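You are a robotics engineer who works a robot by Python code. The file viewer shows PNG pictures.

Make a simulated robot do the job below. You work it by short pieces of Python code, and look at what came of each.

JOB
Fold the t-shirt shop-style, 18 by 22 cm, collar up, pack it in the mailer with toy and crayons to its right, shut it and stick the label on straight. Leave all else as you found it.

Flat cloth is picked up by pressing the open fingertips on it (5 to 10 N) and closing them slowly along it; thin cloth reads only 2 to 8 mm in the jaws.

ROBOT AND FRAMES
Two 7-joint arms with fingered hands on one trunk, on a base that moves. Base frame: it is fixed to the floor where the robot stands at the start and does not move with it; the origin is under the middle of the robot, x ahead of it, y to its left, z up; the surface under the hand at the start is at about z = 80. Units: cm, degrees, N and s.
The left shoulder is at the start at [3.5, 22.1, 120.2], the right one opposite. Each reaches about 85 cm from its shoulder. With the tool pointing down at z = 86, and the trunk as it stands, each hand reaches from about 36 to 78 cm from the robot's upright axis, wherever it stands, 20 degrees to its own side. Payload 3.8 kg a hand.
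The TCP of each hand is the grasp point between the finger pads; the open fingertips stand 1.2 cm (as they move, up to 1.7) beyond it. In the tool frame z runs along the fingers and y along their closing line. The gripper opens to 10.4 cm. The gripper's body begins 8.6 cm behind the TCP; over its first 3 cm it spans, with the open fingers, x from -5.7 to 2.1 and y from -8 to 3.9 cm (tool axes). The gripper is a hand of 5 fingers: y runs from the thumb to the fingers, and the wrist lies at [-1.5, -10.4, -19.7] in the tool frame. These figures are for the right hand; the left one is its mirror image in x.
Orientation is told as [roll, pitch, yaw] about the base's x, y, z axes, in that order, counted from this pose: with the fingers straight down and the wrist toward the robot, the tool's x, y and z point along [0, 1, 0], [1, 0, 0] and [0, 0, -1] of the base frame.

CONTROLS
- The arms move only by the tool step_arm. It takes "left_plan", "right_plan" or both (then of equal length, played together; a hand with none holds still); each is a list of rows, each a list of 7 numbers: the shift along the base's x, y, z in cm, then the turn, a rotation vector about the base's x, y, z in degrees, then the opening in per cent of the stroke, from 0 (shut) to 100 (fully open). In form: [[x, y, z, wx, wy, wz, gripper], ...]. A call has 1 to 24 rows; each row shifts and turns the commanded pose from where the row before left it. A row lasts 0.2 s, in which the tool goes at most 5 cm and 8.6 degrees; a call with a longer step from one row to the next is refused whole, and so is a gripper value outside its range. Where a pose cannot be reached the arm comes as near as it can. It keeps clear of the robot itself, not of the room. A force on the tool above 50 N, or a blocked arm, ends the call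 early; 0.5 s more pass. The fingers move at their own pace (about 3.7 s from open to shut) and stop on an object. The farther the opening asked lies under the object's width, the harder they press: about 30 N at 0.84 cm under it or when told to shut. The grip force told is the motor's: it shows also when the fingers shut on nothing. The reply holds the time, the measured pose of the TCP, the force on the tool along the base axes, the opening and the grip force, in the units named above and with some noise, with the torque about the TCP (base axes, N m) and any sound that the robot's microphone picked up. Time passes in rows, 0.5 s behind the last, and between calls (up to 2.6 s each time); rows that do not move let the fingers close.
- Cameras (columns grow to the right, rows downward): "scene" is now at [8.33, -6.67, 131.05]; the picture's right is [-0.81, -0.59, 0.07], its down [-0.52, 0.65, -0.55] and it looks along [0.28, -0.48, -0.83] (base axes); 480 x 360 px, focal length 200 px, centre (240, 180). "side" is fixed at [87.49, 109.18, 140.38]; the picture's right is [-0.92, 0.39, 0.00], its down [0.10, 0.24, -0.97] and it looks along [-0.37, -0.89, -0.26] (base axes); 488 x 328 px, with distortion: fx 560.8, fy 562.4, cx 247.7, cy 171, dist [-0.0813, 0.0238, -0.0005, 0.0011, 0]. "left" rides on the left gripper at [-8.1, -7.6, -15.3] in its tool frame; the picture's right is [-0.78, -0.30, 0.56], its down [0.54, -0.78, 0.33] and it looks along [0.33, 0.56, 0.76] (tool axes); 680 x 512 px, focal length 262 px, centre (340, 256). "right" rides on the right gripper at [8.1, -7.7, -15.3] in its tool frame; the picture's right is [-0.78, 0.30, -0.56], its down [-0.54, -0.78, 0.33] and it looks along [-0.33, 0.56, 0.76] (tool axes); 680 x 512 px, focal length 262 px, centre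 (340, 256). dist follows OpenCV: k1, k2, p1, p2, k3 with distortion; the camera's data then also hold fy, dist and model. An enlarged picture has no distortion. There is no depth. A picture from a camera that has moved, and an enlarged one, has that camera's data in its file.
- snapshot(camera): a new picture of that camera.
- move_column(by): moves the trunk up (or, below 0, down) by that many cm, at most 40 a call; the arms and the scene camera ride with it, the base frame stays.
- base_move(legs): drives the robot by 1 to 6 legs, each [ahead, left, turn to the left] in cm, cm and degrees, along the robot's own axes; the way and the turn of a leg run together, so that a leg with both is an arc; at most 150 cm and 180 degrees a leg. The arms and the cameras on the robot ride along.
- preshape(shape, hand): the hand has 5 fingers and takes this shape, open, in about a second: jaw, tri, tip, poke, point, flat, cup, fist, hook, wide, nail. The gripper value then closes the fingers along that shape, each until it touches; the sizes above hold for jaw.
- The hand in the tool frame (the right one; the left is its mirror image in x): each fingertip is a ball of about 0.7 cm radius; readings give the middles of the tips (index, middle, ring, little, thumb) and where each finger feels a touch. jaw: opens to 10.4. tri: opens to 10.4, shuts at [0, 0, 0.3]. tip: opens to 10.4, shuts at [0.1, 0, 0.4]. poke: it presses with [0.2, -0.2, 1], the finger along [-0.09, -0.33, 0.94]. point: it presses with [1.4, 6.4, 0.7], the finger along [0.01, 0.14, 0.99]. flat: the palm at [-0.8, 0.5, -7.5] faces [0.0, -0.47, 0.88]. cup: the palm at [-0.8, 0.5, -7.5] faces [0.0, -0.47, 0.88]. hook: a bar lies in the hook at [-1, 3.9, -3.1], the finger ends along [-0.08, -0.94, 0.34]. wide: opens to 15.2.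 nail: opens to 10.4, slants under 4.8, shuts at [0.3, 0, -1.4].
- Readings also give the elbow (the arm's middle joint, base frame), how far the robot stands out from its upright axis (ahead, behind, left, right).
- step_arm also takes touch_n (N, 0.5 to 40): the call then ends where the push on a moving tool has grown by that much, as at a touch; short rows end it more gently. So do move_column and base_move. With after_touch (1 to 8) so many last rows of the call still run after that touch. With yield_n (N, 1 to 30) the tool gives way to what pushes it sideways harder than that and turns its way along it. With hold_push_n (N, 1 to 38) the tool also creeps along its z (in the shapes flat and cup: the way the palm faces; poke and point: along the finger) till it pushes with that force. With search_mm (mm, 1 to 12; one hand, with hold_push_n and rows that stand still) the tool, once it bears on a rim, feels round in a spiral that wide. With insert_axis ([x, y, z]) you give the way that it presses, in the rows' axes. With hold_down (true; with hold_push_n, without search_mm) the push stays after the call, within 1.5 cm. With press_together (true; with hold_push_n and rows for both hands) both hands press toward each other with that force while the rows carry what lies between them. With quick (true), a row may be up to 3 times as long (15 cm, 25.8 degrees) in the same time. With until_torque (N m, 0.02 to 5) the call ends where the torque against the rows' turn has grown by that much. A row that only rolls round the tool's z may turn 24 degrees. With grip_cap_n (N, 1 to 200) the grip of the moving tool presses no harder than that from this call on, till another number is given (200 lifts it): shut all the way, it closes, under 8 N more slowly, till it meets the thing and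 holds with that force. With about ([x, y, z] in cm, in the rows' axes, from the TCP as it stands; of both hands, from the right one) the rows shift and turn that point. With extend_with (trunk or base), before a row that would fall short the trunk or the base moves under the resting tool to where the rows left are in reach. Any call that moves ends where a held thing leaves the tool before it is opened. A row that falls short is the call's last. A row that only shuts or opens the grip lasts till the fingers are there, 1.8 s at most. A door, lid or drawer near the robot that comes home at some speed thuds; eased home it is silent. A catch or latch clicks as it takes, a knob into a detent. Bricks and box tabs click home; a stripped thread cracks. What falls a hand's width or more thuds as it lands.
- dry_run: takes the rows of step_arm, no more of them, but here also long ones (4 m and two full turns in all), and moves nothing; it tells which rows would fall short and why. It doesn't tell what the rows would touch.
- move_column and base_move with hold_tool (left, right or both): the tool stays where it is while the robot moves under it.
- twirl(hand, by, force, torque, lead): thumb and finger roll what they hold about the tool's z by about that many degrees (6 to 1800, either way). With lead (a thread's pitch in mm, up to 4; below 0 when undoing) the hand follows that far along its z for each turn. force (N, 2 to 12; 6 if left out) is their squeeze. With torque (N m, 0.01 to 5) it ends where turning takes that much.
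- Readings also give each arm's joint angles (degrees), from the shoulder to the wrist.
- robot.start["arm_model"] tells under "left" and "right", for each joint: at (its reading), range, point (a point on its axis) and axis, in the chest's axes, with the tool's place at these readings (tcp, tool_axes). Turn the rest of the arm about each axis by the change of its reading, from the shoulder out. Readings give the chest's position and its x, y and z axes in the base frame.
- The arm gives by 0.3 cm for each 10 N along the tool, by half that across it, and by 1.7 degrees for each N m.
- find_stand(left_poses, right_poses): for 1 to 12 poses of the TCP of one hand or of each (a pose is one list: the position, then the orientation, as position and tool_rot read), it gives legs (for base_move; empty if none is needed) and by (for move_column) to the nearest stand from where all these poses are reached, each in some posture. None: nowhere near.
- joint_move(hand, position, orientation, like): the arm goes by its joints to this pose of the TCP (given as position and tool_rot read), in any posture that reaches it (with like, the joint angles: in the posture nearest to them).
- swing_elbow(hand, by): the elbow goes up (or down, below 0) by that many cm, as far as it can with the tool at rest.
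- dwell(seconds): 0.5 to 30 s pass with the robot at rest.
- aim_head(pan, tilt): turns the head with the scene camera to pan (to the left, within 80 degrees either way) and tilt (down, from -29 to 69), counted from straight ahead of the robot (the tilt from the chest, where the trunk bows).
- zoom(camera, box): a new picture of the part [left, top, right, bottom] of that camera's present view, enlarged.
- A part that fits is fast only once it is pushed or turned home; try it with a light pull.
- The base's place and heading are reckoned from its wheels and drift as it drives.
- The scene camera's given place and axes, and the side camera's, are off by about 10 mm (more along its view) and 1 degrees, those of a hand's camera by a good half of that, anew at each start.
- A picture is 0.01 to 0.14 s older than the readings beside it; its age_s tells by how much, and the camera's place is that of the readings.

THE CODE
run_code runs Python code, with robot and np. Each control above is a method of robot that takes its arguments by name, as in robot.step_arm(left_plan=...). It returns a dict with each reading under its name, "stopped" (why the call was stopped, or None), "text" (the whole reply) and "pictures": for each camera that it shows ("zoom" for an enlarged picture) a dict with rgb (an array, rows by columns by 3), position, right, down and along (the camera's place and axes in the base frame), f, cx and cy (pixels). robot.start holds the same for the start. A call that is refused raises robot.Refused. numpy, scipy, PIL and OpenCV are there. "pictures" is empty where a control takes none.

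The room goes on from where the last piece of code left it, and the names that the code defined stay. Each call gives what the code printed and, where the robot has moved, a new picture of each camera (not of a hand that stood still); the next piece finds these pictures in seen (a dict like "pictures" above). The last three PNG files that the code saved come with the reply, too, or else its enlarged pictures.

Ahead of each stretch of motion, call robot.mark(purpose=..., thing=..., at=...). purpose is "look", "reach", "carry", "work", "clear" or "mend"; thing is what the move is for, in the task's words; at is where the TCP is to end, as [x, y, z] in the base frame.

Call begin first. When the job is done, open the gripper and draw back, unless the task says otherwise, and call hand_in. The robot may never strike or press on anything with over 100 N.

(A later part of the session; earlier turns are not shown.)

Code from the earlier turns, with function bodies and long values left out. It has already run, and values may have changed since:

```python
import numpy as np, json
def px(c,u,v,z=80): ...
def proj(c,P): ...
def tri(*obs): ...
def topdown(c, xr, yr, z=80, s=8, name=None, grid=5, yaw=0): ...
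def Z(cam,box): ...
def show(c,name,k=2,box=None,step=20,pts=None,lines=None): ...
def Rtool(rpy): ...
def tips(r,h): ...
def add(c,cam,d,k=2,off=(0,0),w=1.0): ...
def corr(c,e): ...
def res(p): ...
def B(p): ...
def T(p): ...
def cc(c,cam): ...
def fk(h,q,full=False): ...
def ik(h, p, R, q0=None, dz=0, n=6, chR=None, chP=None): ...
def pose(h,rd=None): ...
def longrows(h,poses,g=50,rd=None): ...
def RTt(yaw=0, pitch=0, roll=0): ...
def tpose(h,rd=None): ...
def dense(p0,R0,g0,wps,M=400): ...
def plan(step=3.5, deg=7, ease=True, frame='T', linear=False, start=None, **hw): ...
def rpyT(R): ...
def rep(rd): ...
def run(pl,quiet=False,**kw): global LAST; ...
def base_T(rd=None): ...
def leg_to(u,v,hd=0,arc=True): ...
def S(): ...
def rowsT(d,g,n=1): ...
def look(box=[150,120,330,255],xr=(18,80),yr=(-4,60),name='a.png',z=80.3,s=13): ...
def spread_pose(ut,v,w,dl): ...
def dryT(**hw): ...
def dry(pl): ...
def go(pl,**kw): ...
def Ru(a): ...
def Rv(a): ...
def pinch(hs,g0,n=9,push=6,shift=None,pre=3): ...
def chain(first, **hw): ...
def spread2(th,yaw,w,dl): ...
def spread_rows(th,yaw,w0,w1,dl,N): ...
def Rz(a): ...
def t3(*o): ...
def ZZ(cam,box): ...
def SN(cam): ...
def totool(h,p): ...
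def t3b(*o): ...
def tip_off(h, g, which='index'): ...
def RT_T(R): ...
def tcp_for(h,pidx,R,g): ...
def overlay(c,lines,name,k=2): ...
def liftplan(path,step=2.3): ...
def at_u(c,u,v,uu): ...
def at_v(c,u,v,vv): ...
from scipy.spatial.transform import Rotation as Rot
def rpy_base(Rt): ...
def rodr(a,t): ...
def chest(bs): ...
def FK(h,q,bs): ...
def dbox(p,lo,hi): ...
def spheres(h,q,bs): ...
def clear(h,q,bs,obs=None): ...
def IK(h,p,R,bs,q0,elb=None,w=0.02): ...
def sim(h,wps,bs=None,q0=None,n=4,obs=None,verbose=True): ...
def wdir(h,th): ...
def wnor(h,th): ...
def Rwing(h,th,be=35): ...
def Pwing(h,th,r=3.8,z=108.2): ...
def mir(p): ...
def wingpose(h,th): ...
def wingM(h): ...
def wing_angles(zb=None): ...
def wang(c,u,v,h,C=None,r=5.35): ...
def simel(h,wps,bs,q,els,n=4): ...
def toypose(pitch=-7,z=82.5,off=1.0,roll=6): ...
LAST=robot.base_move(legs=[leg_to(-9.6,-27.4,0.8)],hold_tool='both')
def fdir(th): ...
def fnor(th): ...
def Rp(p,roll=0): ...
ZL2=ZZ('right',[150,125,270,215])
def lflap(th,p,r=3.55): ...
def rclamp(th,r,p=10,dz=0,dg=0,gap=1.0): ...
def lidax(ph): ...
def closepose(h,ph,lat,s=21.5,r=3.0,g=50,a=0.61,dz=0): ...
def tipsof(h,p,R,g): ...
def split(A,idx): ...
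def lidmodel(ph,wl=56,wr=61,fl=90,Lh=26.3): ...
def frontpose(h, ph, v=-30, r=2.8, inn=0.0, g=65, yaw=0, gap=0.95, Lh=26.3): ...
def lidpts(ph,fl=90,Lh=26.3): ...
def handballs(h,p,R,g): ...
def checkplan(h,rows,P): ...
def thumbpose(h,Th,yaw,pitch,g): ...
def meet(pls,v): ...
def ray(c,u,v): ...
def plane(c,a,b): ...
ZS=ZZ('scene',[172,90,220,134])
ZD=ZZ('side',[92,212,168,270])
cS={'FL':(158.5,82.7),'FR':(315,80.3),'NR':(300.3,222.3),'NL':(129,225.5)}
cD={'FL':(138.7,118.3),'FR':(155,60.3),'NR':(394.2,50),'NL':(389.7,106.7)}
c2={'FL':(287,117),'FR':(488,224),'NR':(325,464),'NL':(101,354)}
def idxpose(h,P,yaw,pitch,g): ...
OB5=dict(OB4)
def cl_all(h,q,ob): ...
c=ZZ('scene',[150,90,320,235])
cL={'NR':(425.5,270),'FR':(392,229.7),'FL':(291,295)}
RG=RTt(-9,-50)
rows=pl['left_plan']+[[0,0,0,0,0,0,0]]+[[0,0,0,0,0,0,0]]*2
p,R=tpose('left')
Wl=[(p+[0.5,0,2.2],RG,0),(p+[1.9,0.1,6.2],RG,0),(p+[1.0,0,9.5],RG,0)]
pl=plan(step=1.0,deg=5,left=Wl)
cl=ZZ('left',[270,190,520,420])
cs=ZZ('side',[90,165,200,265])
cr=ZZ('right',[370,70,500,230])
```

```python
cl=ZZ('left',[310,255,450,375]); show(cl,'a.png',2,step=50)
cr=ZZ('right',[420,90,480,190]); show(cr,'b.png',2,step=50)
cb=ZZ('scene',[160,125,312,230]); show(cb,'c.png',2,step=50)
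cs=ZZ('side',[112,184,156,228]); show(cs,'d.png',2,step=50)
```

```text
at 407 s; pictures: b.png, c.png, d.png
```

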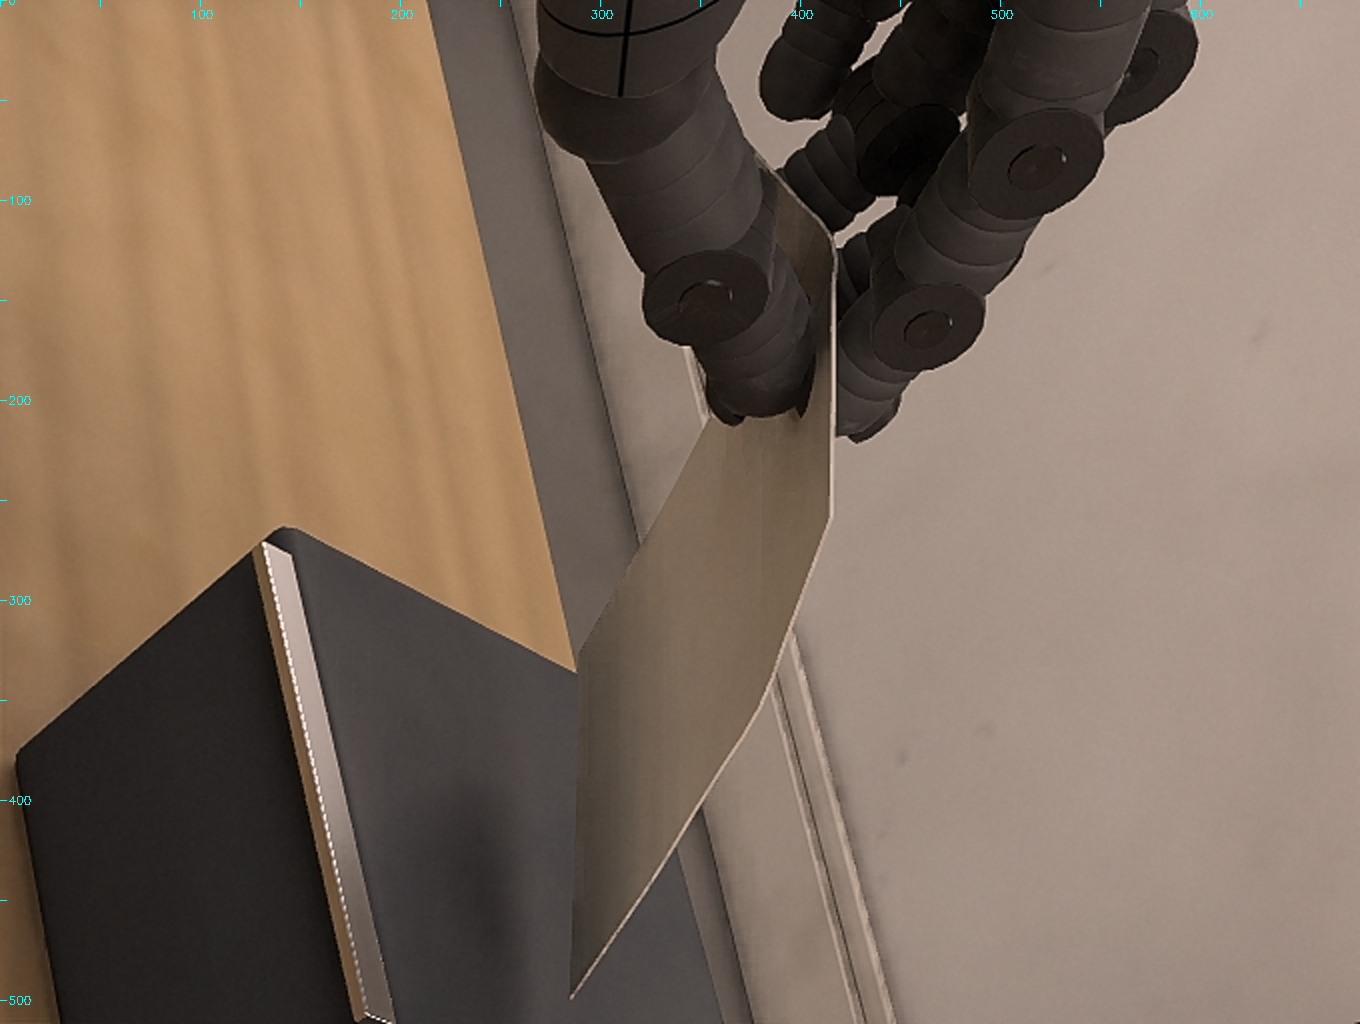

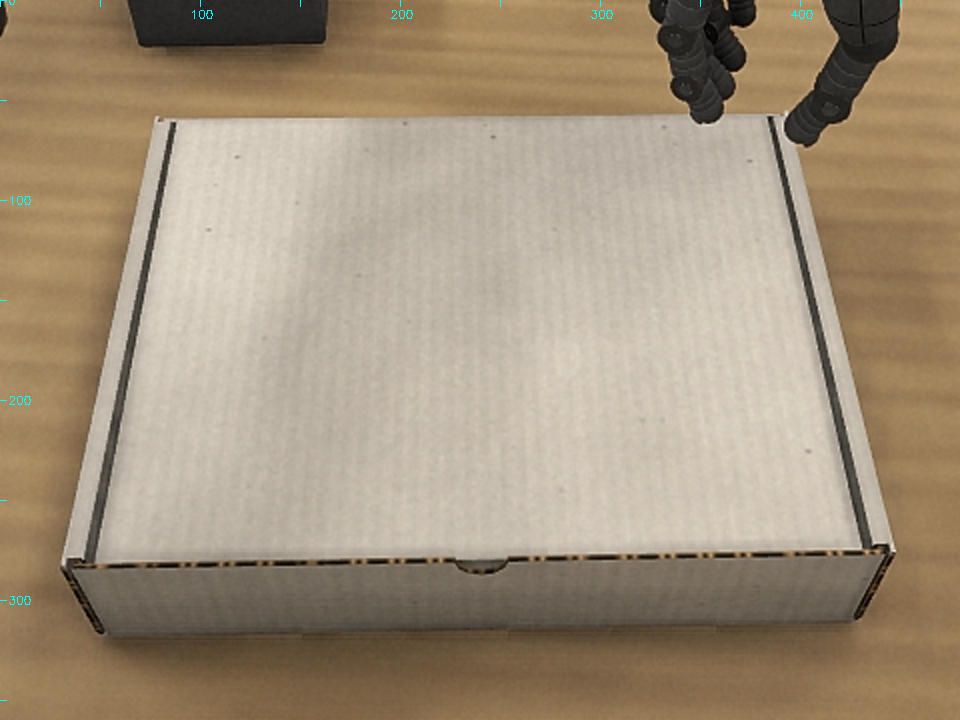

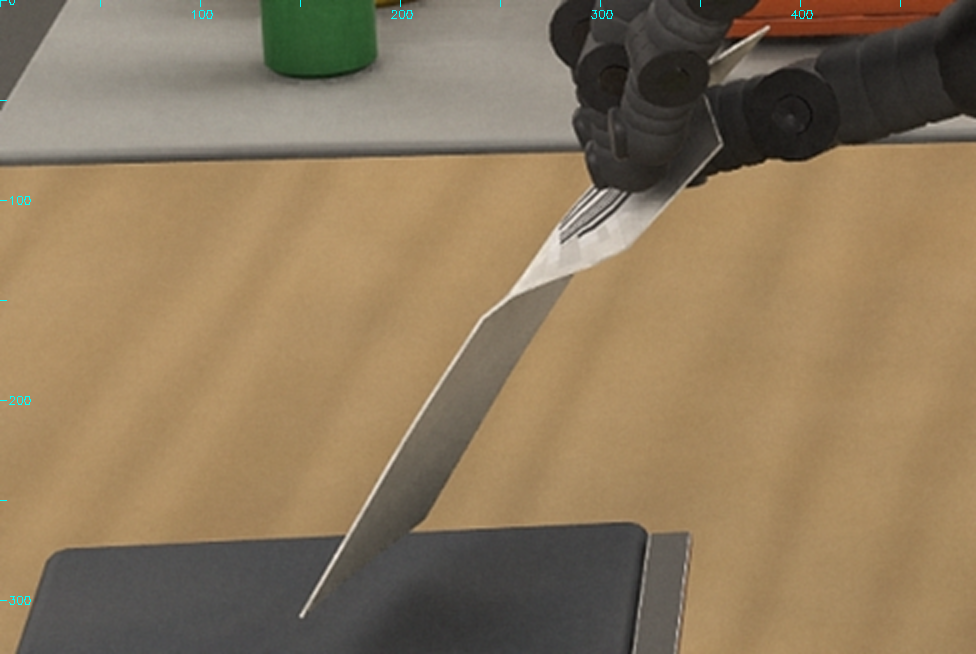

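View /tmp/a.png

```text
The path /tmp/a.png does not exist. Please provide a valid path.
```

```python
show(cl,'a.png',2,step=50)
FRp=t3((cr,285.3,499.5),(cs,213,259)); FLp=t3((cr,290,325),(cs,150.5,308.7)); NRp=t3((cr,417,133),(cs,384.5,13.7)); NLp=t3((cr,377,76),(cs,361,72))
print('FR',FRp,'FL',FLp,'NR',NRp,'NL',NLp)
d=FLp[0]-FRp[0]; print(d,np.linalg.norm(d),'yaw',np.degrees(np.arctan2(-d[0],d[1])),'roll',np.degrees(np.arcsin(d[2]/np.linalg.norm(d))))
K={'FL':(77.3,58.5),'FR':(394,57),'NR':(447.5,275),'NL':(30.7,283)}
KB={k:T(px(cb,*v,86.2)) for k,v in K.items()}; print(KB)
for a,b in(('NL','FL'),('NR','FR')): d=KB[b]-KB[a]; print(np.degrees(np.arctan2(d[1],d[0])))
for a,b in(('NR','NL'),('FR','FL')): d=KB[b]-KB[a]; print(np.degrees(np.arctan2(-d[0],d[1])))
print(np.mean(list(KB.values()),0), tpose('left')[0])
```

```text
FR (array([ 71.06, -14.81,  87.97]), array([0.26, 0.26])) FL (array([72.18, -7.32, 88.94]), array([0.28, 0.28])) NR (array([ 64.08, -11.56,  98.1 ]), array([0.26, 0.26])) NL (array([64.68, -8.08, 97.16]), array([0.36, 0.36]))
[1.12 7.49 0.97] 7.635142434820716 yaw -8.504579240878838 roll 7.298816863591825
{'FL': array([ 52.7 , -10.11,  86.2 ]), 'FR': array([ 53.65, -43.91,  86.2 ]), 'NR': array([ 27.08, -44.91,  86.2 ]), 'NL': array([ 25.86, -11.08,  86.2 ])}
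2.064031520916908
2.148075328422572
2.0676119726474242
1.6174432137692751
[ 39.82 -27.5   86.2 ] [ 65.88 -10.39  96.89]
at 407 s; pictures: a.png
```

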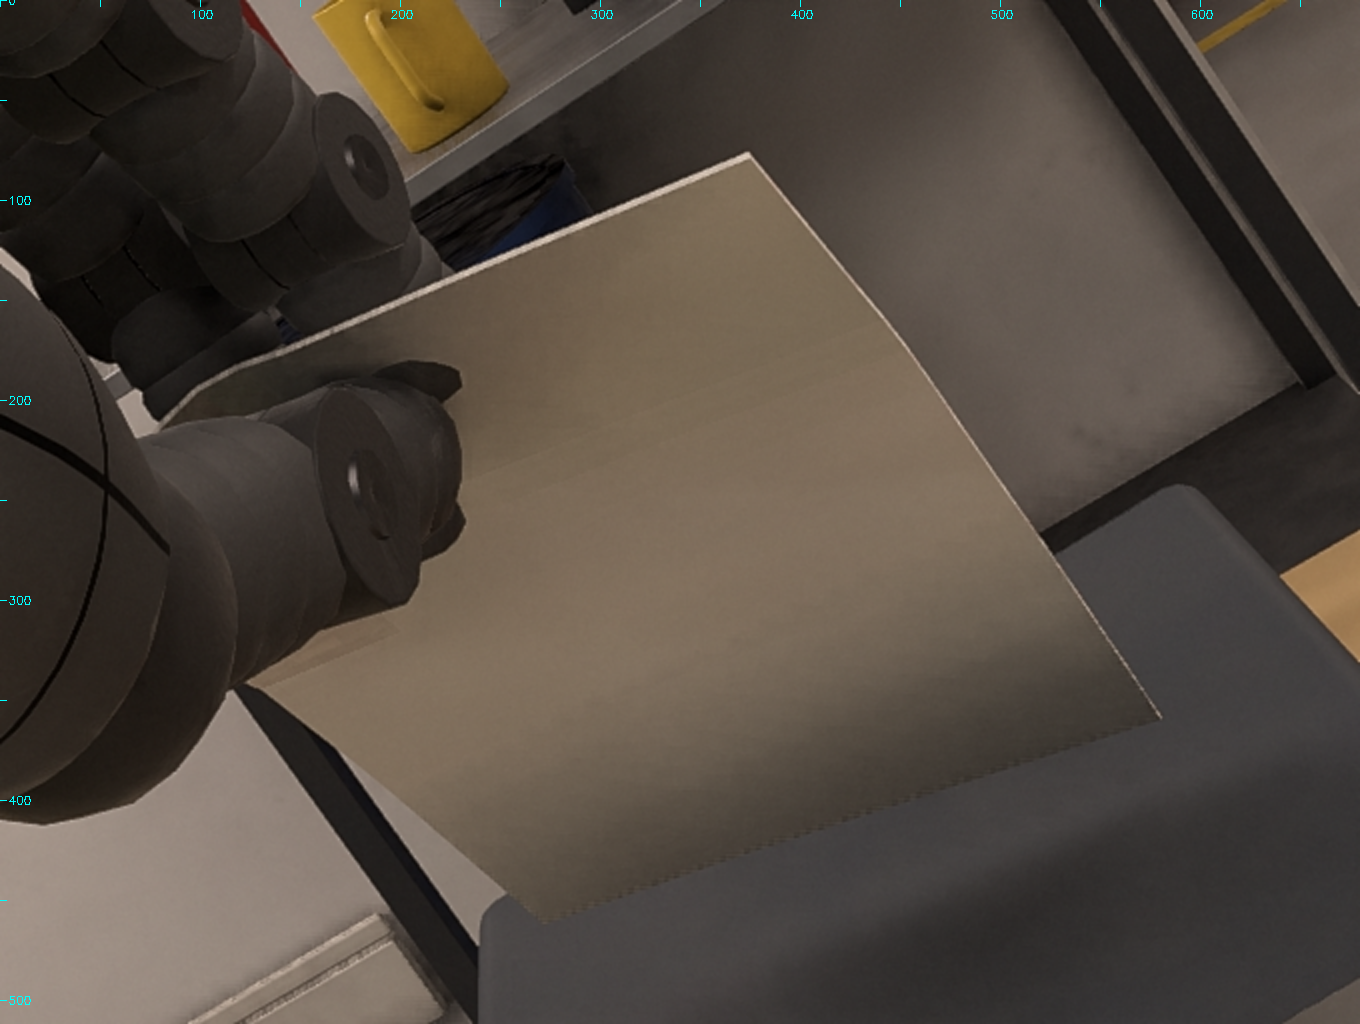

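```python
O={'FR':((cr,285.3,499.5),(cs,213,259),(cl,580.5,358.5)),'FL':((cr,290,325),(cs,150.5,308.7),(cl,271,461)),'NR':((cr,417,133),(cs,384.5,13.7),(cl,374.5,76.5))}
for sel in((0,1,2),(1,2),(0,2)):
    Pq={k:t3(*[o[i] for i in sel]) for k,o in O.items()}; print(sel,Pq)
    d=Pq['FL'][0]-Pq['FR'][0]; print('  ',d,np.linalg.norm(d).round(2),'yaw',np.degrees(np.arctan2(-d[0],d[1])).round(1),'roll',np.degrees(np.arcsin(d[2]/np.linalg.norm(d))).round(1))
    e=Pq['FR'][0]-Pq['NR'][0]; print('  ',e,np.linalg.norm(e).round(2),'dot',np.degrees(np.arccos(e@d/np.linalg.norm(e)/np.linalg.norm(d))).round(1))
print('hinge1 R',t3((cr,415.5,259),(cl,447,165)))
```

```text
(0, 1, 2) {'FR': (array([ 71.13, -14.55,  88.04]), array([0.31, 0.32, 0.24])), 'FL': (array([72.21, -7.12, 89.02]), array([0.3 , 0.33, 0.19])), 'NR': (array([ 63.62, -13.59,  97.85]), array([1.37, 0.77, 1.17]))}
   [1.08 7.43 0.98] 7.57 yaw -8.3 roll 7.4
   [ 7.51 -0.96 -9.81] 12.39 dot 95.3
(1, 2) {'FR': (array([ 70.92, -14.32,  88.09]), array([0.18, 0.18])), 'FL': (array([72.05, -6.97, 89.02]), array([0.2, 0.2])), 'NR': (array([ 64.31, -14.6 ,  97.14]), array([0.17, 0.17]))}
   [1.13 7.35 0.93] 7.49 yaw -8.7 roll 7.1
   [ 6.61  0.28 -9.05] 11.21 dot 89.2
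(0, 2) {'FR': (array([ 72.  , -14.3 ,  87.71]), array([0.01, 0.01])), 'FL': (array([73.17, -6.64, 88.7 ]), array([0.01, 0.01])), 'NR': (array([ 60.97, -14.76,  98.82]), array([0.74, 0.74]))}
   [1.17 7.66 0.99] 7.81 yaw -8.7 roll 7.3
   [ 11.03   0.46 -11.11] 15.66 dot 87.5
hinge1 R (array([ 64.77, -14.69,  96.29]), array([0.82, 0.82]))
at 407 s; pictures: none, as the robot has not moved
```

```python
p0,R0=tpose('left')
d=np.array([1.12,7.42,0.96]); d/=np.linalg.norm(d)
BY=2.0; ex=np.array([np.cos(np.radians(BY)),np.sin(np.radians(BY)),0]); ey=np.array([-ex[1],ex[0],0])
ax=np.cross(d,ey); Rc=Rot.from_rotvec(ax/np.linalg.norm(ax)*np.arcsin(np.linalg.norm(ax))).as_matrix()
RLay=Rc@R0; far0=np.array([71.6,-10.75,88.52]); ch=Rc@(far0-p0); print('rpy',rpyT(RLay),'chord',ch,ch@ex,ch@ey)
CEN=np.array([39.85,-27.5,86.3]); FAR=CEN+5.7*ex
hov=FAR+[0,0,1.2]-ch; print('hover',hov)
Rm=Rot.from_rotvec(0.5*Rot.from_matrix(Rc).as_rotvec()).as_matrix()@R0
Wl=[(p0+[-2.5,-1.0,1.2],Rot.from_rotvec(0.1*Rot.from_matrix(Rc).as_rotvec()).as_matrix()@R0,0),((p0+hov)/2+[0,0,2.5],Rm,0),(hov+[1.5,0.8,1.2],RLay,0),(hov,RLay,0)]
fin=FAR-9.8*ex-(ch@ey)*ey+[0,0,1.95]
sim('left',[(w[0],w[1]) for w in Wl]+[(fin,RLay)],obs=OB5,n=3)
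pl=plan(step=3.0,deg=5,left=Wl); print(np.array(pl['left_plan']))
robot.mark(purpose='carry',thing='label',at=B(hov).tolist())
go(pl)
cl=ZZ('left',[310,255,450,375]); show(cl,'a.png',2,step=50)
cr=ZZ('right',[130,80,370,300]); show(cr,'b.png',2,step=50)
cs=ZZ('side',[195,180,275,240]); show(cs,'c.png',2,step=50)
```

```text
rpy [-11.95 -49.41  10.69] chord [ 5.83 -0.37 -8.3 ] 5.81125785693262 -0.5703342529297514
hover [ 39.72 -26.93  95.8 ]
left [63.4, -11.4, 98.1] err 0.0 elbow [15.0, 11.0, 107.0] q [58, 39, -65, 82, 153, 30, -87] (10.9, 'box', 'wrist')
left [52.8, -18.7, 98.8] err 0.0 elbow [12.0, 12.0, 104.0] q [50, 40, -66, 107, 151, 56, -90] (10.9, 'box', 'wrist')
left [41.2, -26.1, 97.0] err 0.0 elbow [11.0, 7.0, 99.0] q [40, 30, -73, 119, 137, 80, -91] (10.3, 'box', 'wrist')
left [39.7, -26.9, 95.8] err 0.0 elbow [10.0, 7.0, 98.0] q [39, 29, -75, 118, 134, 81, -90] (9.6, 'box', 'w2')
left [35.7, -27.1, 88.2] err 0.0 elbow [7.0, 6.0, 97.0] q [32, 29, -82, 112, 124, 82, -80] (2.6, 'box', 'hand')
[[-1.31 -0.05  0.72 -0.34  0.1   0.52  0.  ]
 [-2.67 -0.34  0.64 -0.66  0.19  0.99  0.  ]
 [-2.74 -0.7   0.27 -0.63  0.18  0.95  0.  ]
 [-2.79 -0.91  0.19 -0.63  0.18  0.95  0.  ]
 [-2.8  -0.96  0.11 -0.63  0.18  0.95  0.  ]
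 [-2.79 -0.86  0.03 -0.64  0.18  0.95  0.  ]
 [-2.82 -0.79 -0.09 -0.73  0.21  1.09  0.  ]
 [-2.87 -0.8  -0.25 -0.73  0.21  1.09  0.  ]
 [-2.83 -0.77 -0.41 -0.73  0.21  1.09  0.  ]
 [-2.72 -0.68 -0.56 -0.73  0.21  1.09  0.  ]
 [-2.53 -0.54 -0.79 -0.57  0.17  0.85  0.  ]
 [-1.14 -0.19 -0.94  0.    0.    0.    0.  ]]
12 rows: every row is in reach
  left T [ 39.68 -26.98  95.87] rpy [-11.3 -49.8  10.1] F [-0.47  0.16 -0.6 ] w 0.0 gf 6.6
  right T [ 43.33 -39.48  95.6 ] rpy [ 0.1  0.4 64.8] F [ 0.   0.  -0.5] w 2.65 gf 0.0
  t 409.5 stopped None ['left_touch: [[-0.57, 0.01, 0.35], [0.69, 0.12, 0.34], -, -, [-0.11, 0.08, 0.35]]', "left joints allow a turn about the tool's z of: [60.0, -90.0]"]
at 410 s; pictures: scene, left, side, a.png, b.png, c.png
```

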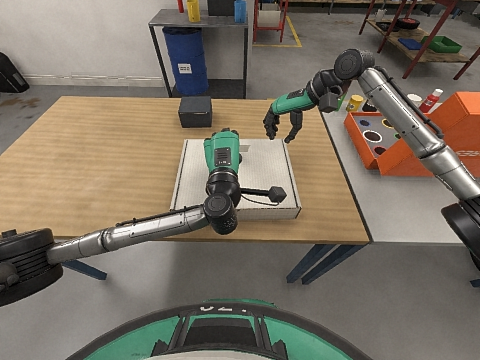

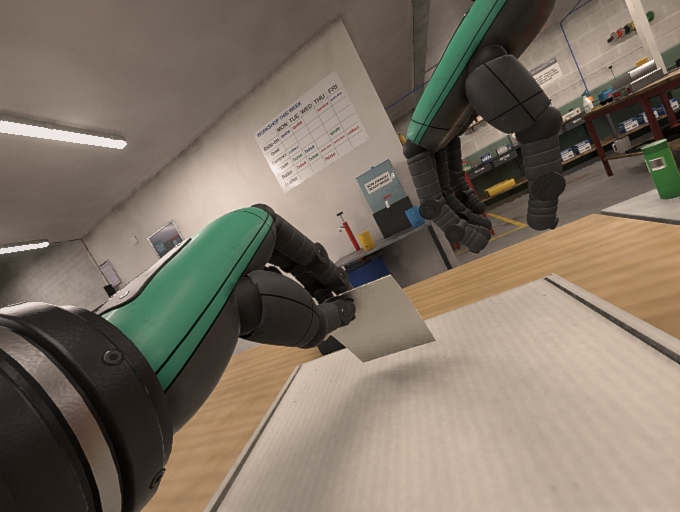

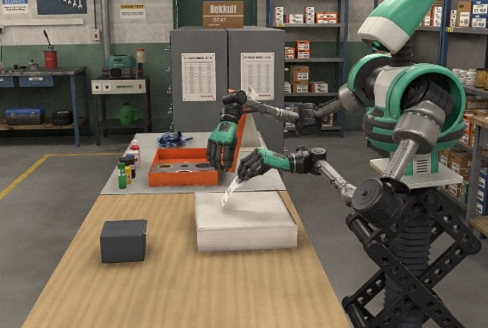

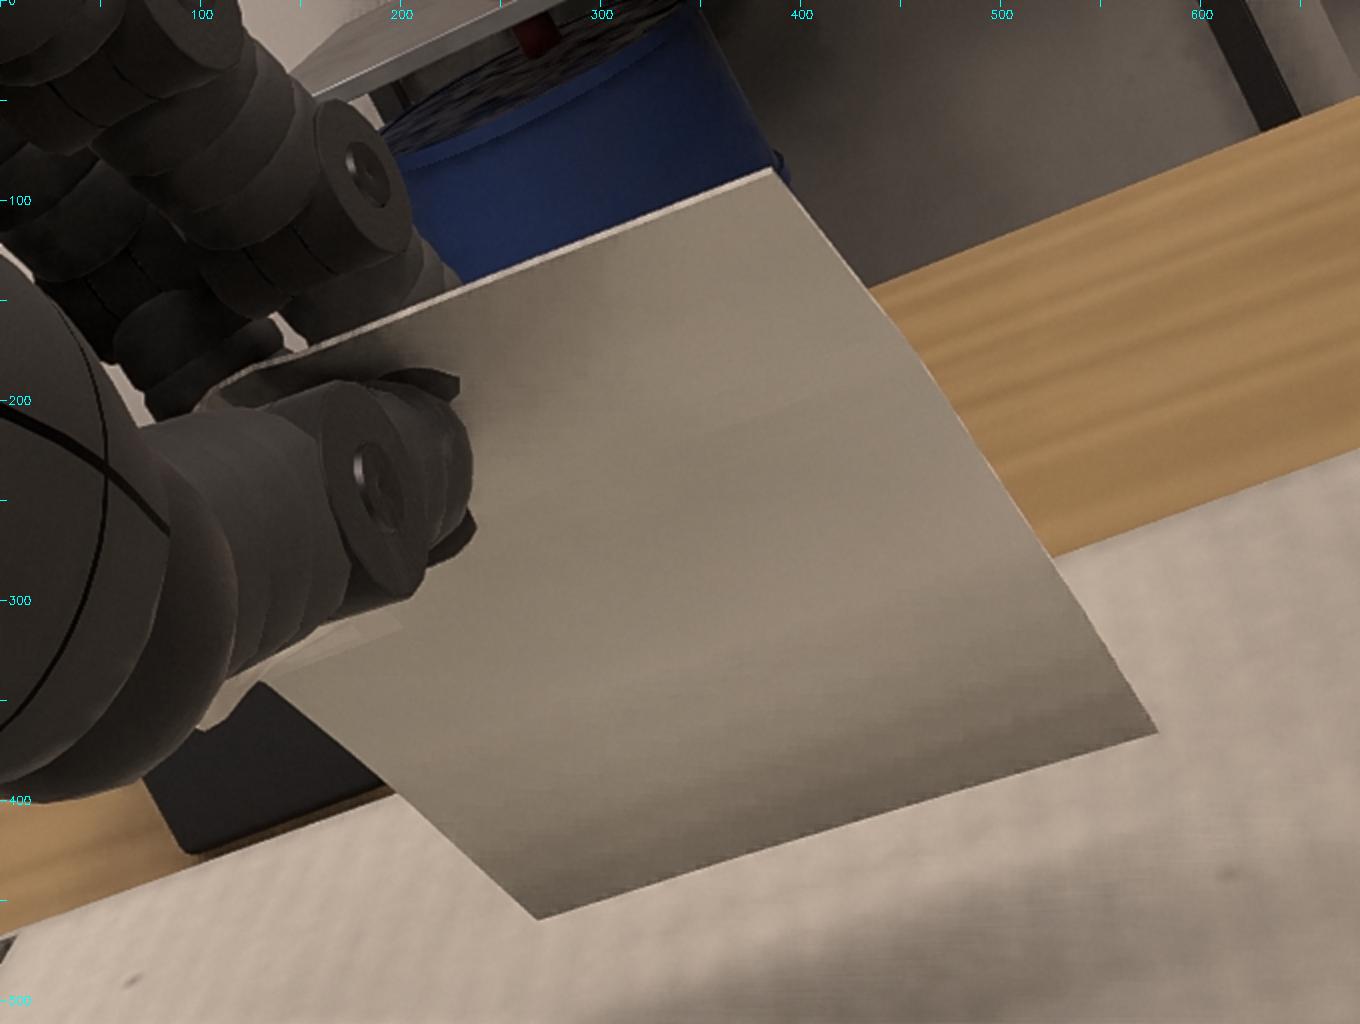

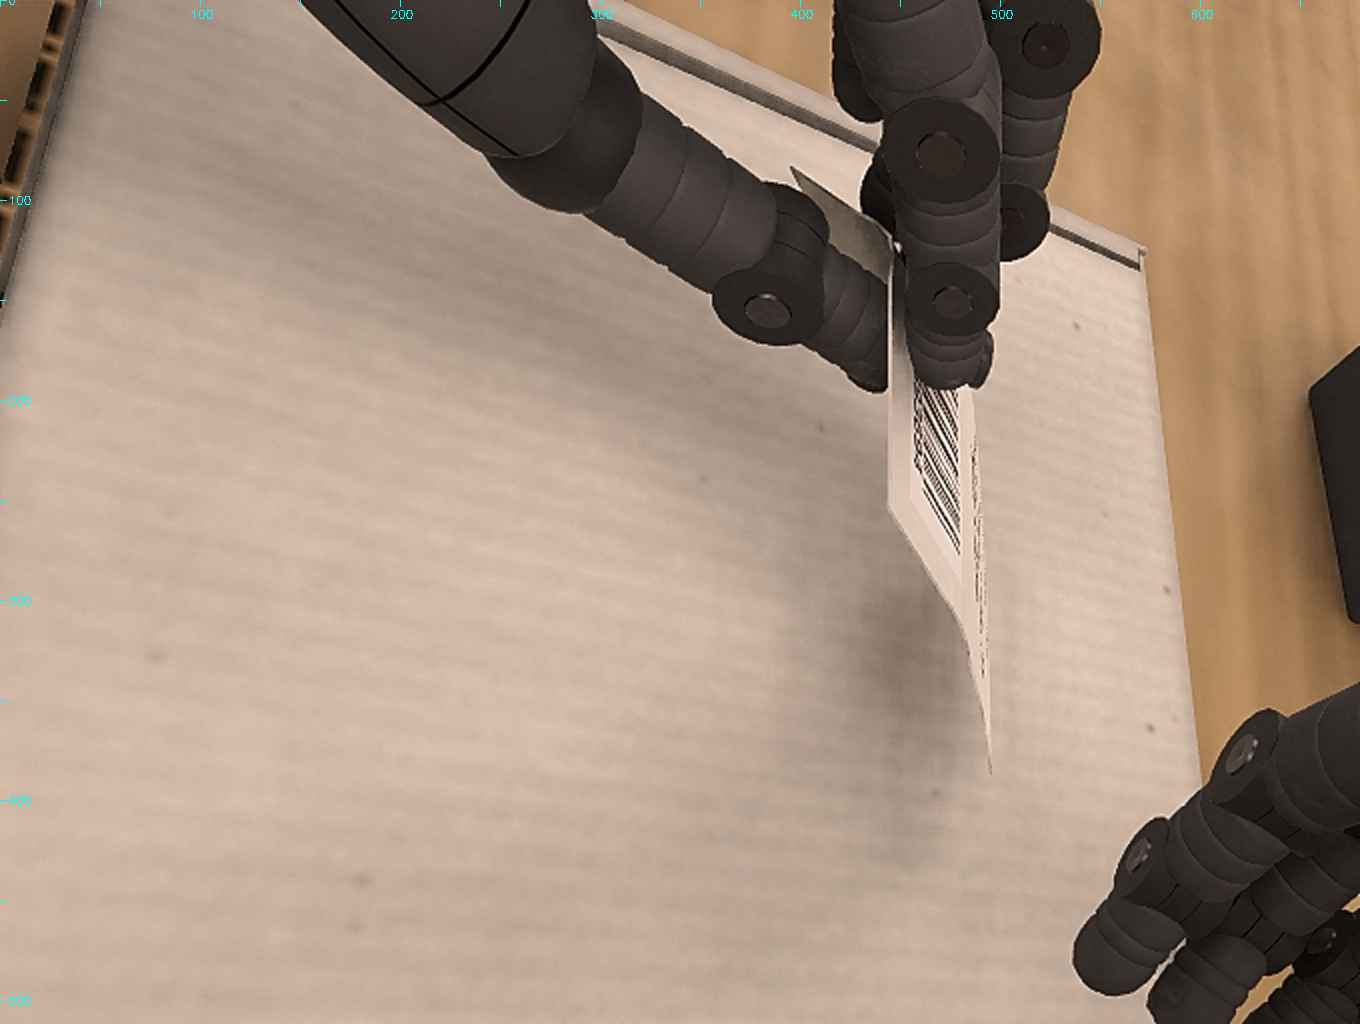

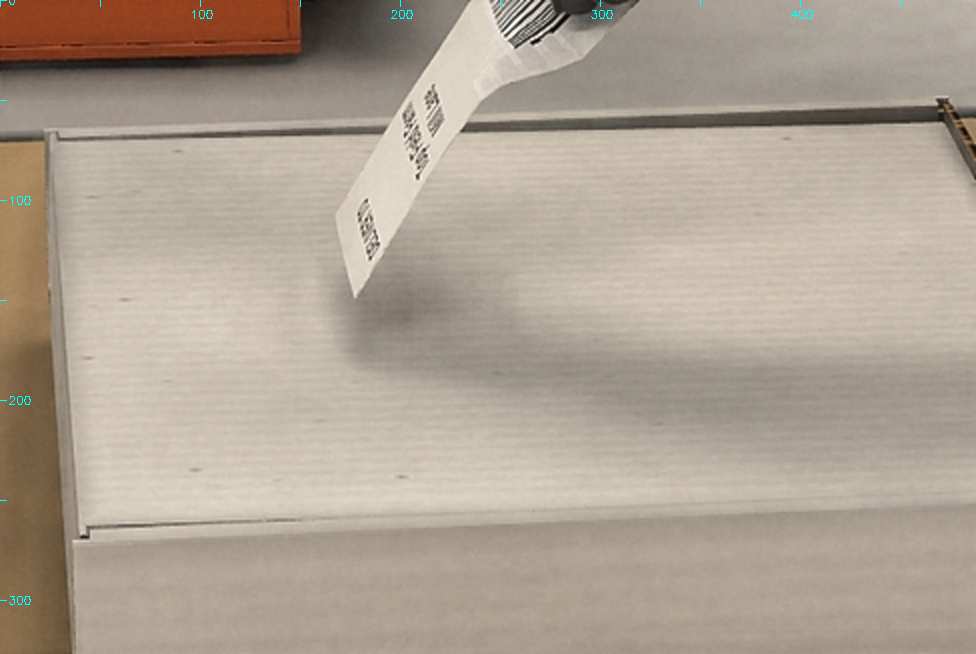

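```python
O={'FR':((cs,167.3,107.5),(cl,579.3,366),(cr,495.5,387)),'FL':((cs,177.5,149),(cl,269.5,459.7))}
FRp=t3(*O['FR'][:2]);FLp=t3(*O['FL']);print(FRp,t3(*O['FR']),FLp,'NR',t3((cl,386,84),(cr,444.5,253)))
d=FLp[0]-FRp[0]; print(d,np.linalg.norm(d).round(2),'yaw',np.degrees(np.arctan2(-d[0],d[1])).round(1),'roll',np.degrees(np.arcsin(d[2]/np.linalg.norm(d))).round(1))
def hd(a,b): d=a-b; return round(float(np.degrees(np.arctan2(-d[0],d[1]))),1)
a,b=T(px(cs,36.5,270,86.2)),T(px(cs,23,65,86.2)); print('side back edge',a,b,hd(a,b))
a,b=T(px(cl,10,465,86.35)),T(px(cl,679,225,86.35)); print('left back edge',a,b,hd(a,b))
a,b=T(px(cr,572,135,86.35)),T(px(cr,601,392,86.35)); print('right back edge',a,b,hd(a,b))
# direction from vanishing: edge planes in each camera
n1=plane(cl,(579.3,366),(269.5,459.7))[1]; n2=plane(cs,(167.3,107.5),(177.5,149))[1]; n3=plane(cl,(386,84),(150,175))[1]; n4=plane(cr,(444.5,253),(445,125))[1]
m1=plane(cl,(10,465),(679,225))[1]; m2=plane(cs,(36.5,270),(23,65))[1]; m4=plane(cr,(572,135),(601,392))[1]
for nm,a,b in(('far',n1,n2),('near',n3,n4),('box L/S',m1,m2),('box L/R',m1,m4)):
    d=np.cross(a,b); d*=np.sign(d[1])/np.linalg.norm(d); print(nm,'yaw',np.degrees(np.arctan2(-d[0],d[1])).round(1),'roll',np.degrees(np.arcsin(d[2])).round(1))
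```

```text
(array([ 45.86, -30.77,  87.37]), array([0.06, 0.06])) (array([ 45.96, -30.86,  87.35]), array([0.14, 0.09, 0.16])) (array([ 45.56, -23.26,  87.59]), array([0.13, 0.13])) NR (array([ 39.26, -31.4 ,  96.49]), array([0.02, 0.02]))
[-0.3   7.51  0.22] 7.52 yaw 2.3 roll 1.7
side back edge [52.7  -9.61 86.2 ] [ 54.   -42.82  86.2 ] 2.2
left back edge [ 52.58 -11.2   86.35] [ 52.87 -33.6   86.35] 0.7
right back edge [ 52.8  -11.28  86.35] [ 53.4  -29.46  86.35] 1.9
far yaw 2.4 roll 2.3
near yaw 1.9 roll 3.0
box L/S yaw 2.2 roll 0.7
box L/R yaw 2.7 roll 1.0
at 410 s; pictures: none, as the robot has not moved
```

```python
p0,R0=tpose('left')
RL2=Rot.from_rotvec(np.radians(-1.0)*ex).as_matrix()@RLay
E=np.array([45.72,-27.0,86.25]); mid0=p0+R0@np.array([0,0,0.3]); lat=(mid0-E)@ey
def arc(a,r): a=np.radians(a); return (E-r*np.cos(a)*ex+lat*ey+[0,0,r*np.sin(a)]-RL2@np.array([0,0,0.3]),RL2,0)
lat+=0.14
Wl=[arc(54.7,10.08),arc(48,10.12),arc(40,10.15),arc(31,10.13),arc(22,10.06),arc(15,9.95)]
print(lat,[w[0] for w in Wl])
pl=plan(step=0.9,deg=3,left=Wl); print(np.array(pl['left_plan']))
robot.mark(purpose='carry',thing='label: lay it on the lid',at=B(Wl[-1][0]).tolist())
go(pl)
cl=ZZ('left',[300,230,470,360]); show(cl,'a.png',1,step=50)
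cr=ZZ('right',[130,80,370,300]); show(cr,'b.png',2,step=50)
cs=ZZ('side',[195,180,305,240]); show(cs,'c.png',2,step=50)
```

```text
0.3454742876533008 [array([ 39.66, -26.83,  94.67]), array([ 38.71, -26.87,  93.96]), array([ 37.71, -26.9 ,  92.96]), array([ 36.8 , -26.93,  91.66]), array([ 36.16, -26.96,  90.21]), array([ 35.87, -26.97,  89.02])]
[[ 0.02  0.07 -0.47 -0.45  0.24  0.03  0.  ]
 [ 0.01  0.07 -0.75 -0.88  0.48  0.06  0.  ]
 [-0.6   0.17 -0.49  0.    0.    0.    0.  ]
 [-0.65  0.19 -0.52  0.    0.    0.    0.  ]
 [-0.55  0.16 -0.59  0.    0.    0.    0.  ]
 [-0.49  0.14 -0.65  0.    0.    0.    0.  ]
 [-0.43  0.12 -0.69  0.    0.    0.    0.  ]
 [-0.36  0.1  -0.73  0.    0.    0.    0.  ]
 [-0.29  0.08 -0.77  0.    0.    0.    0.  ]
 [-0.2   0.06 -0.79  0.    0.    0.    0.  ]
 [-0.07  0.02 -0.41  0.    0.    0.    0.  ]]
11 rows: every row is in reach
  left T [ 35.91 -26.99  89.05] rpy [-14.  -49.2  12.2] F [-0.88  0.13  0.7 ] w 0.0 gf 5.9
  right T [ 43.31 -39.49  95.6 ] rpy [ 0.1  0.4 64.8] F [ 0.   0.  -0.5] w 2.65 gf 0.1
  t 412.0 stopped None ['left_touch: [[-0.57, 0.03, 0.26], [0.76, 0.08, 0.27], -, -, [-0.15, 0.02, 0.41]]', "left joints allow a turn about the tool's z of: [110.0, -100.0]"]
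at 412 s; pictures: scene, left, side, a.png, b.png, c.png
```

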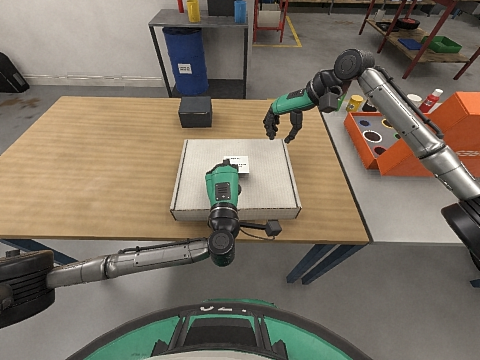

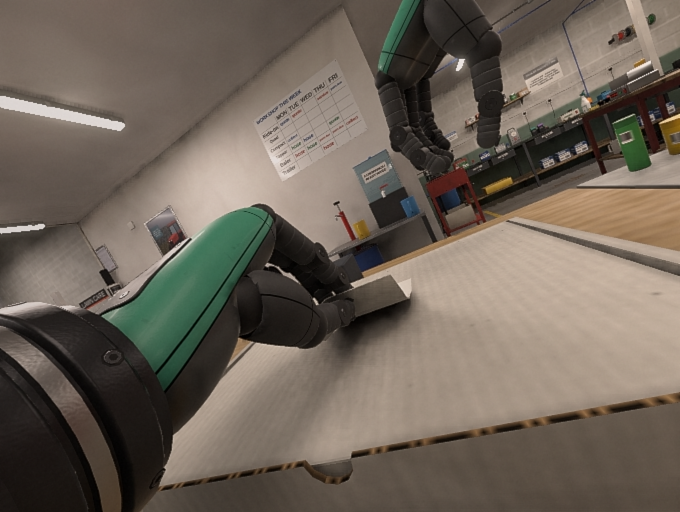

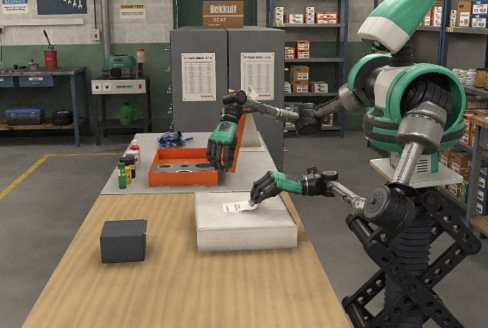

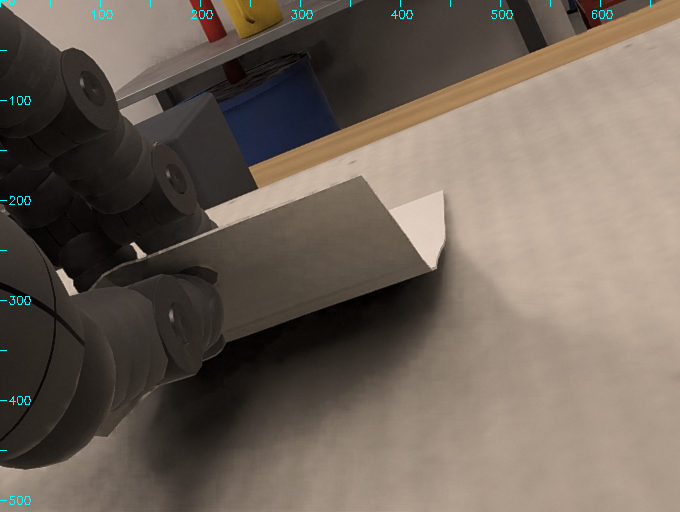

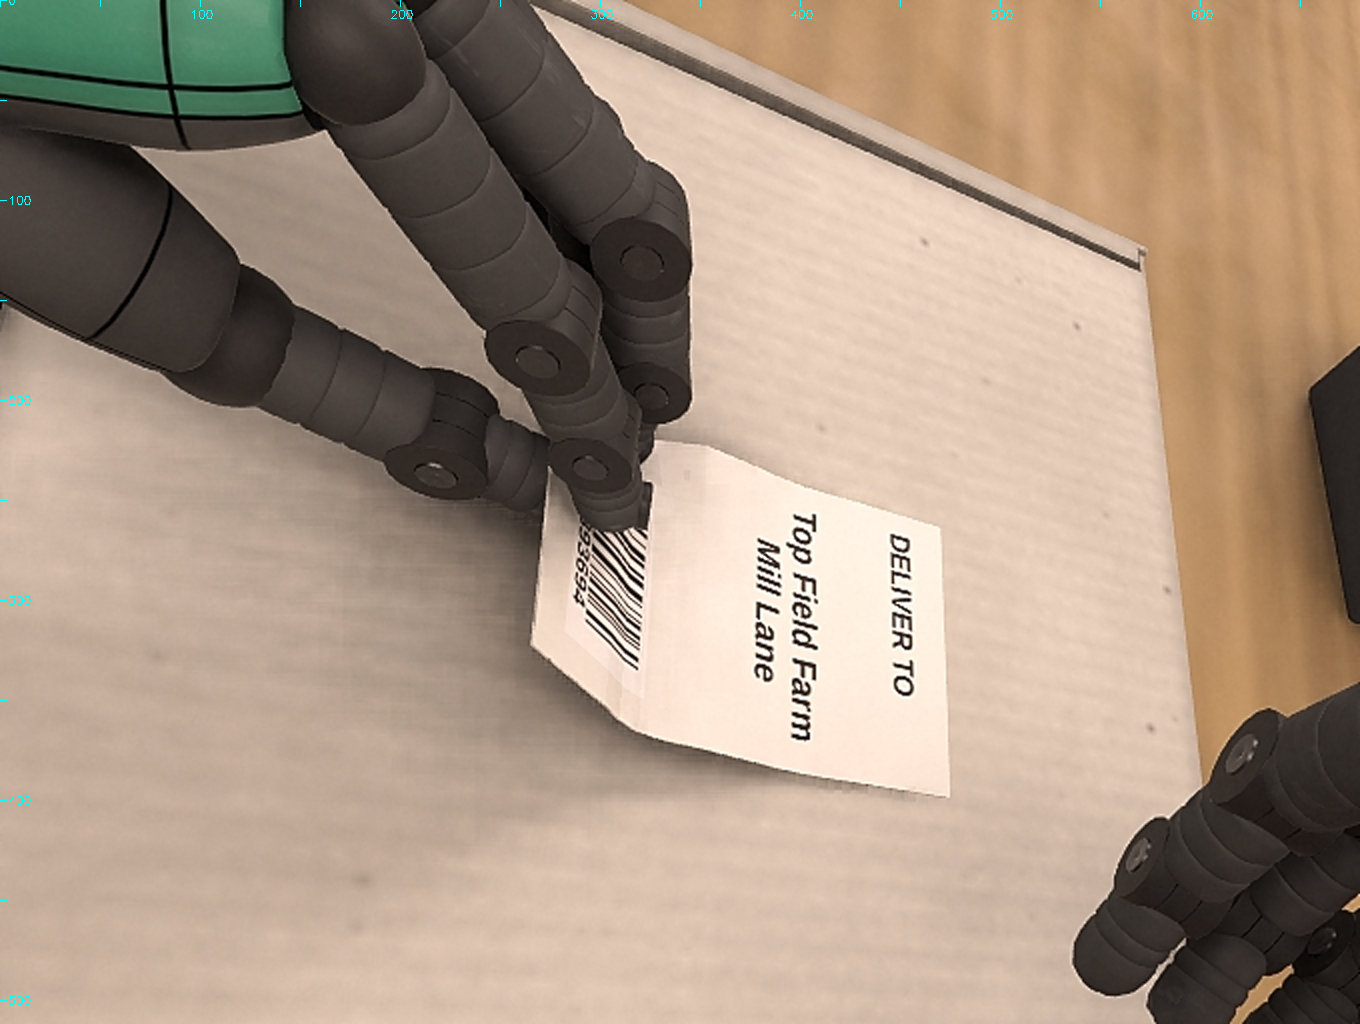

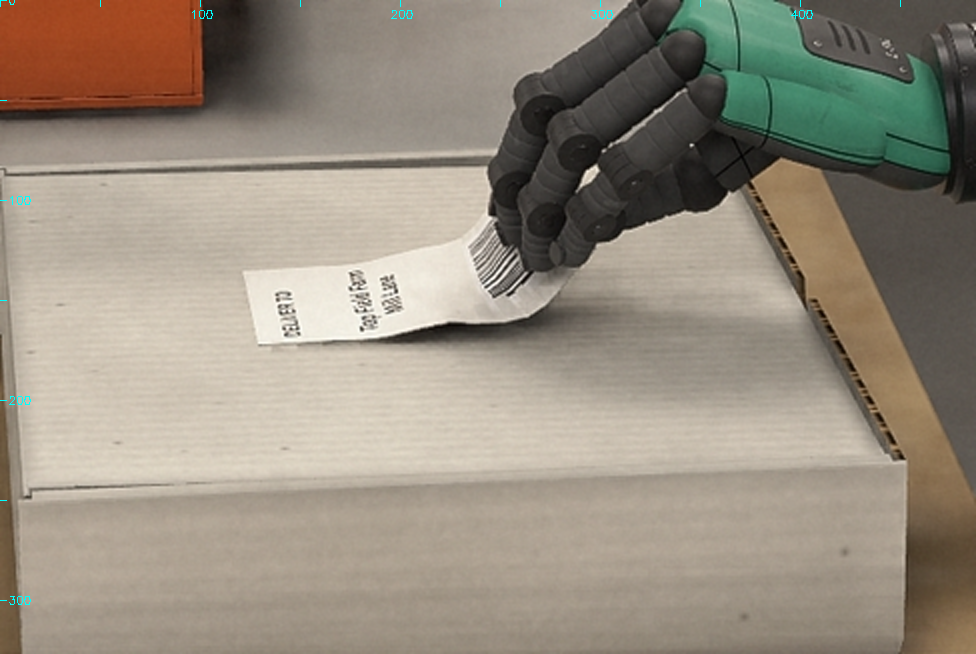

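```python
for z in(86.2,86.35):
    a,b=T(px(cr,470.3,263.5,z)),T(px(cr,474.5,398.3,z)); print('right cam far edge',a,b,hd(a,b),np.linalg.norm(a-b))
a2=T(px(cr,402,243,86.3));b2=T(px(cr,400,386,86.3)); print(a2,b2)
a,b=T(px(cs,128.7,172.3,86.2)),T(px(cs,121.7,135.5,86.2)); print('side far edge',a,b,hd(a,b))
print(t3((cr,470.3,263.5),(cs,128.7,172.3)),t3((cr,474.5,398.3),(cs,121.7,135.5)),t3((cr,474.5,398.3),(cl,443,191)))
a,b=T(px(cr,572,135,86.3)),T(px(cr,601,392,86.3)); print('back edge',a,b,hd(a,b))
a,b=T(px(cr,270,2,86.3)),T(px(cr,569,134,86.3)); print('left lid edge',a,b,np.degrees(np.arctan2((b-a)[1],(b-a)[0])))
cb=ZZ('scene',[205,140,275,192]); show(cb,'a.png',2,step=50)
```

```text
right cam far edge [ 45.36 -23.64  86.2 ] [ 45.56 -31.21  86.2 ] 1.5 7.564666689375721
right cam far edge [ 45.29 -23.76  86.35] [ 45.48 -31.27  86.35] 1.5 7.518093401545019
[ 41.6 -23.8  86.3] [ 41.79 -31.34  86.3 ]
side far edge [ 45.17 -22.88  86.2 ] [ 45.42 -30.39  86.2 ] 1.9
(array([ 45.29, -23.53,  86.03]), array([0.15, 0.15])) (array([ 45.52, -31.12,  86.01]), array([0.13, 0.13])) (array([ 45.73, -31.  ,  85.9 ]), array([0.06, 0.06]))
back edge [ 52.82 -11.22  86.3 ] [ 53.43 -29.43  86.3 ] 1.9
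left lid edge [ 34.4  -12.31  86.3 ] [ 52.57 -11.26  86.3 ] 3.309657936708513
at 412 s; pictures: a.png
```

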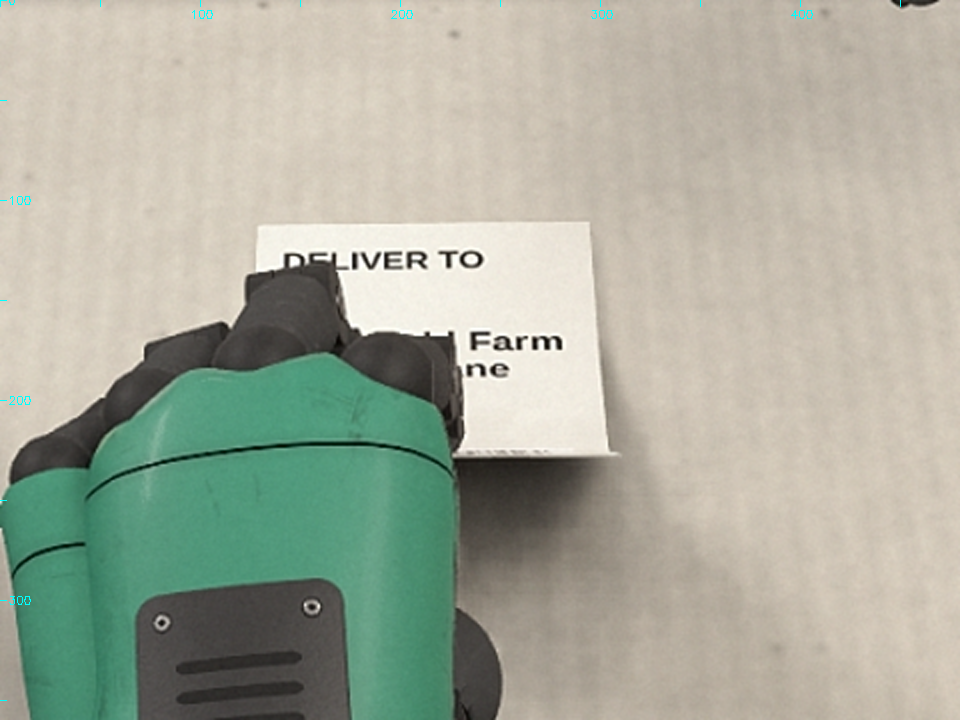

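```python
RP=RTt(92,0)
LC=np.array([45.42,-27.4,0])   # middle of the label's far edge
def dab(s,z,g): return (LC-s*ex+[0,0,z],RP,g)
Wr=[(np.array([43.6,-34.5,94.0]),RTt(76,0),32),(np.array([43.8,-28.6,90.8]),RTt(89,0),36),dab(1.6,88.3,36)]
sim('right',[(w[0],w[1]) for w in Wr]+[dab(1.6,87.3,36)[:2],dab(10,87.3,36)[:2]],obs=OB5,n=2)
pl=plan(step=2.8,deg=6,right=Wr)
robot.mark(purpose='reach',thing='label',at=B(Wr[-1][0]).tolist())
go(pl)
robot.mark(purpose='work',thing='label: press it down',at=B(dab(1.6,87.2,36)[0]).tolist())
go({'right_plan':rowsT([0,0,-1.7],36,5)},touch_n=7)
print([T(t) for t in tips(LAST,'right')])
cr=ZZ('right',[170,150,430,410]); show(cr,'b.png',1,step=50)
cs=ZZ('side',[195,180,305,240]); show(cs,'c.png',2,step=50)
```

```text
right [43.6, -34.5, 94.0] err 0.0 elbow [16.0, -62.0, 105.0] q [56, 30, -44, 87, 76, -79, -38] (12.7, 'box', 'knuck')
right [43.8, -28.6, 90.8] err 0.0 elbow [18.0, -57.0, 105.0] q [59, 19, -48, 75, 77, -79, -51] (9.5, 'box', 'knuck')
right [43.8, -27.5, 88.3] err 0.0 elbow [18.0, -56.0, 105.0] q [58, 17, -50, 70, 77, -78, -56] (7.0, 'box', 'knuck')
right [43.8, -27.5, 87.3] err 0.0 elbow [18.0, -55.0, 104.0] q [57, 16, -50, 69, 77, -77, -57] (6.0, 'box', 'knuck')
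right [35.4, -27.7, 87.3] err 0.0 elbow [14.0, -60.0, 102.0] q [47, 27, -50, 94, 75, -76, -45] (6.0, 'box', 'knuck')
7 rows: every row is in reach
  left T [ 35.91 -26.98  89.04] rpy [-13.9 -49.2  12.2] F [-0.86 -0.28  0.5 ] w 0.0 gf 6.1
  right T [ 43.79 -27.49  88.19] rpy [ 0.4  0.2 92.3] F [ 0.25 -0.13 -0.8 ] w 3.78 gf 0.1
  t 413.8 stopped None ['left_touch: [[-0.62, 0.01, 0.36], [0.81, 0.2, 0.21], -, -, [-0.19, -0.02, 0.38]]', "right joints allow a turn about the tool's z of: [150.0, -40.0]"]
5 rows: every row is in reach
  left T [ 35.9  -26.97  89.04] rpy [-13.9 -49.2  12.2] F [-0.63  0.32 -0.1 ] w 0.0 gf 6.3
  right T [ 43.82 -27.41  87.37] rpy [ 0.3  0.1 92.2] F [ 0.47 -0.16  0.7 ] w 3.82 gf 0.1
  t 415.5 stopped stopped in row 5 (right hand): the force on the tool changed by as much as was asked; the commanded pose now lies on the row's line, as far along as the tool got ['left_touch: [[-0.58, -0.05, 0.29], [0.77, 0.08, 0.27], -, -, [-0.05, 0.05, 0.31]]', 'right_touch: [-, [-1.24, 2.4, 1.17], -, -, -]', "right joints allow a turn about the tool's z of: [160.0, -40.0]", "stopped in row 5 (right hand): the force on the tool changed by as much as was asked; the commanded pose now lies on the row's line, as far along as the tool got"]
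[array([ 43.17, -24.87,  87.04]), array([ 44.84, -24.9 ,  86.9 ]), array([ 46.57, -24.68,  87.3 ]), array([ 47.94, -24.41,  88.54]), array([ 43.94, -30.12,  87.08])]
at 415 s; pictures: scene, right, side, b.png, c.png
```

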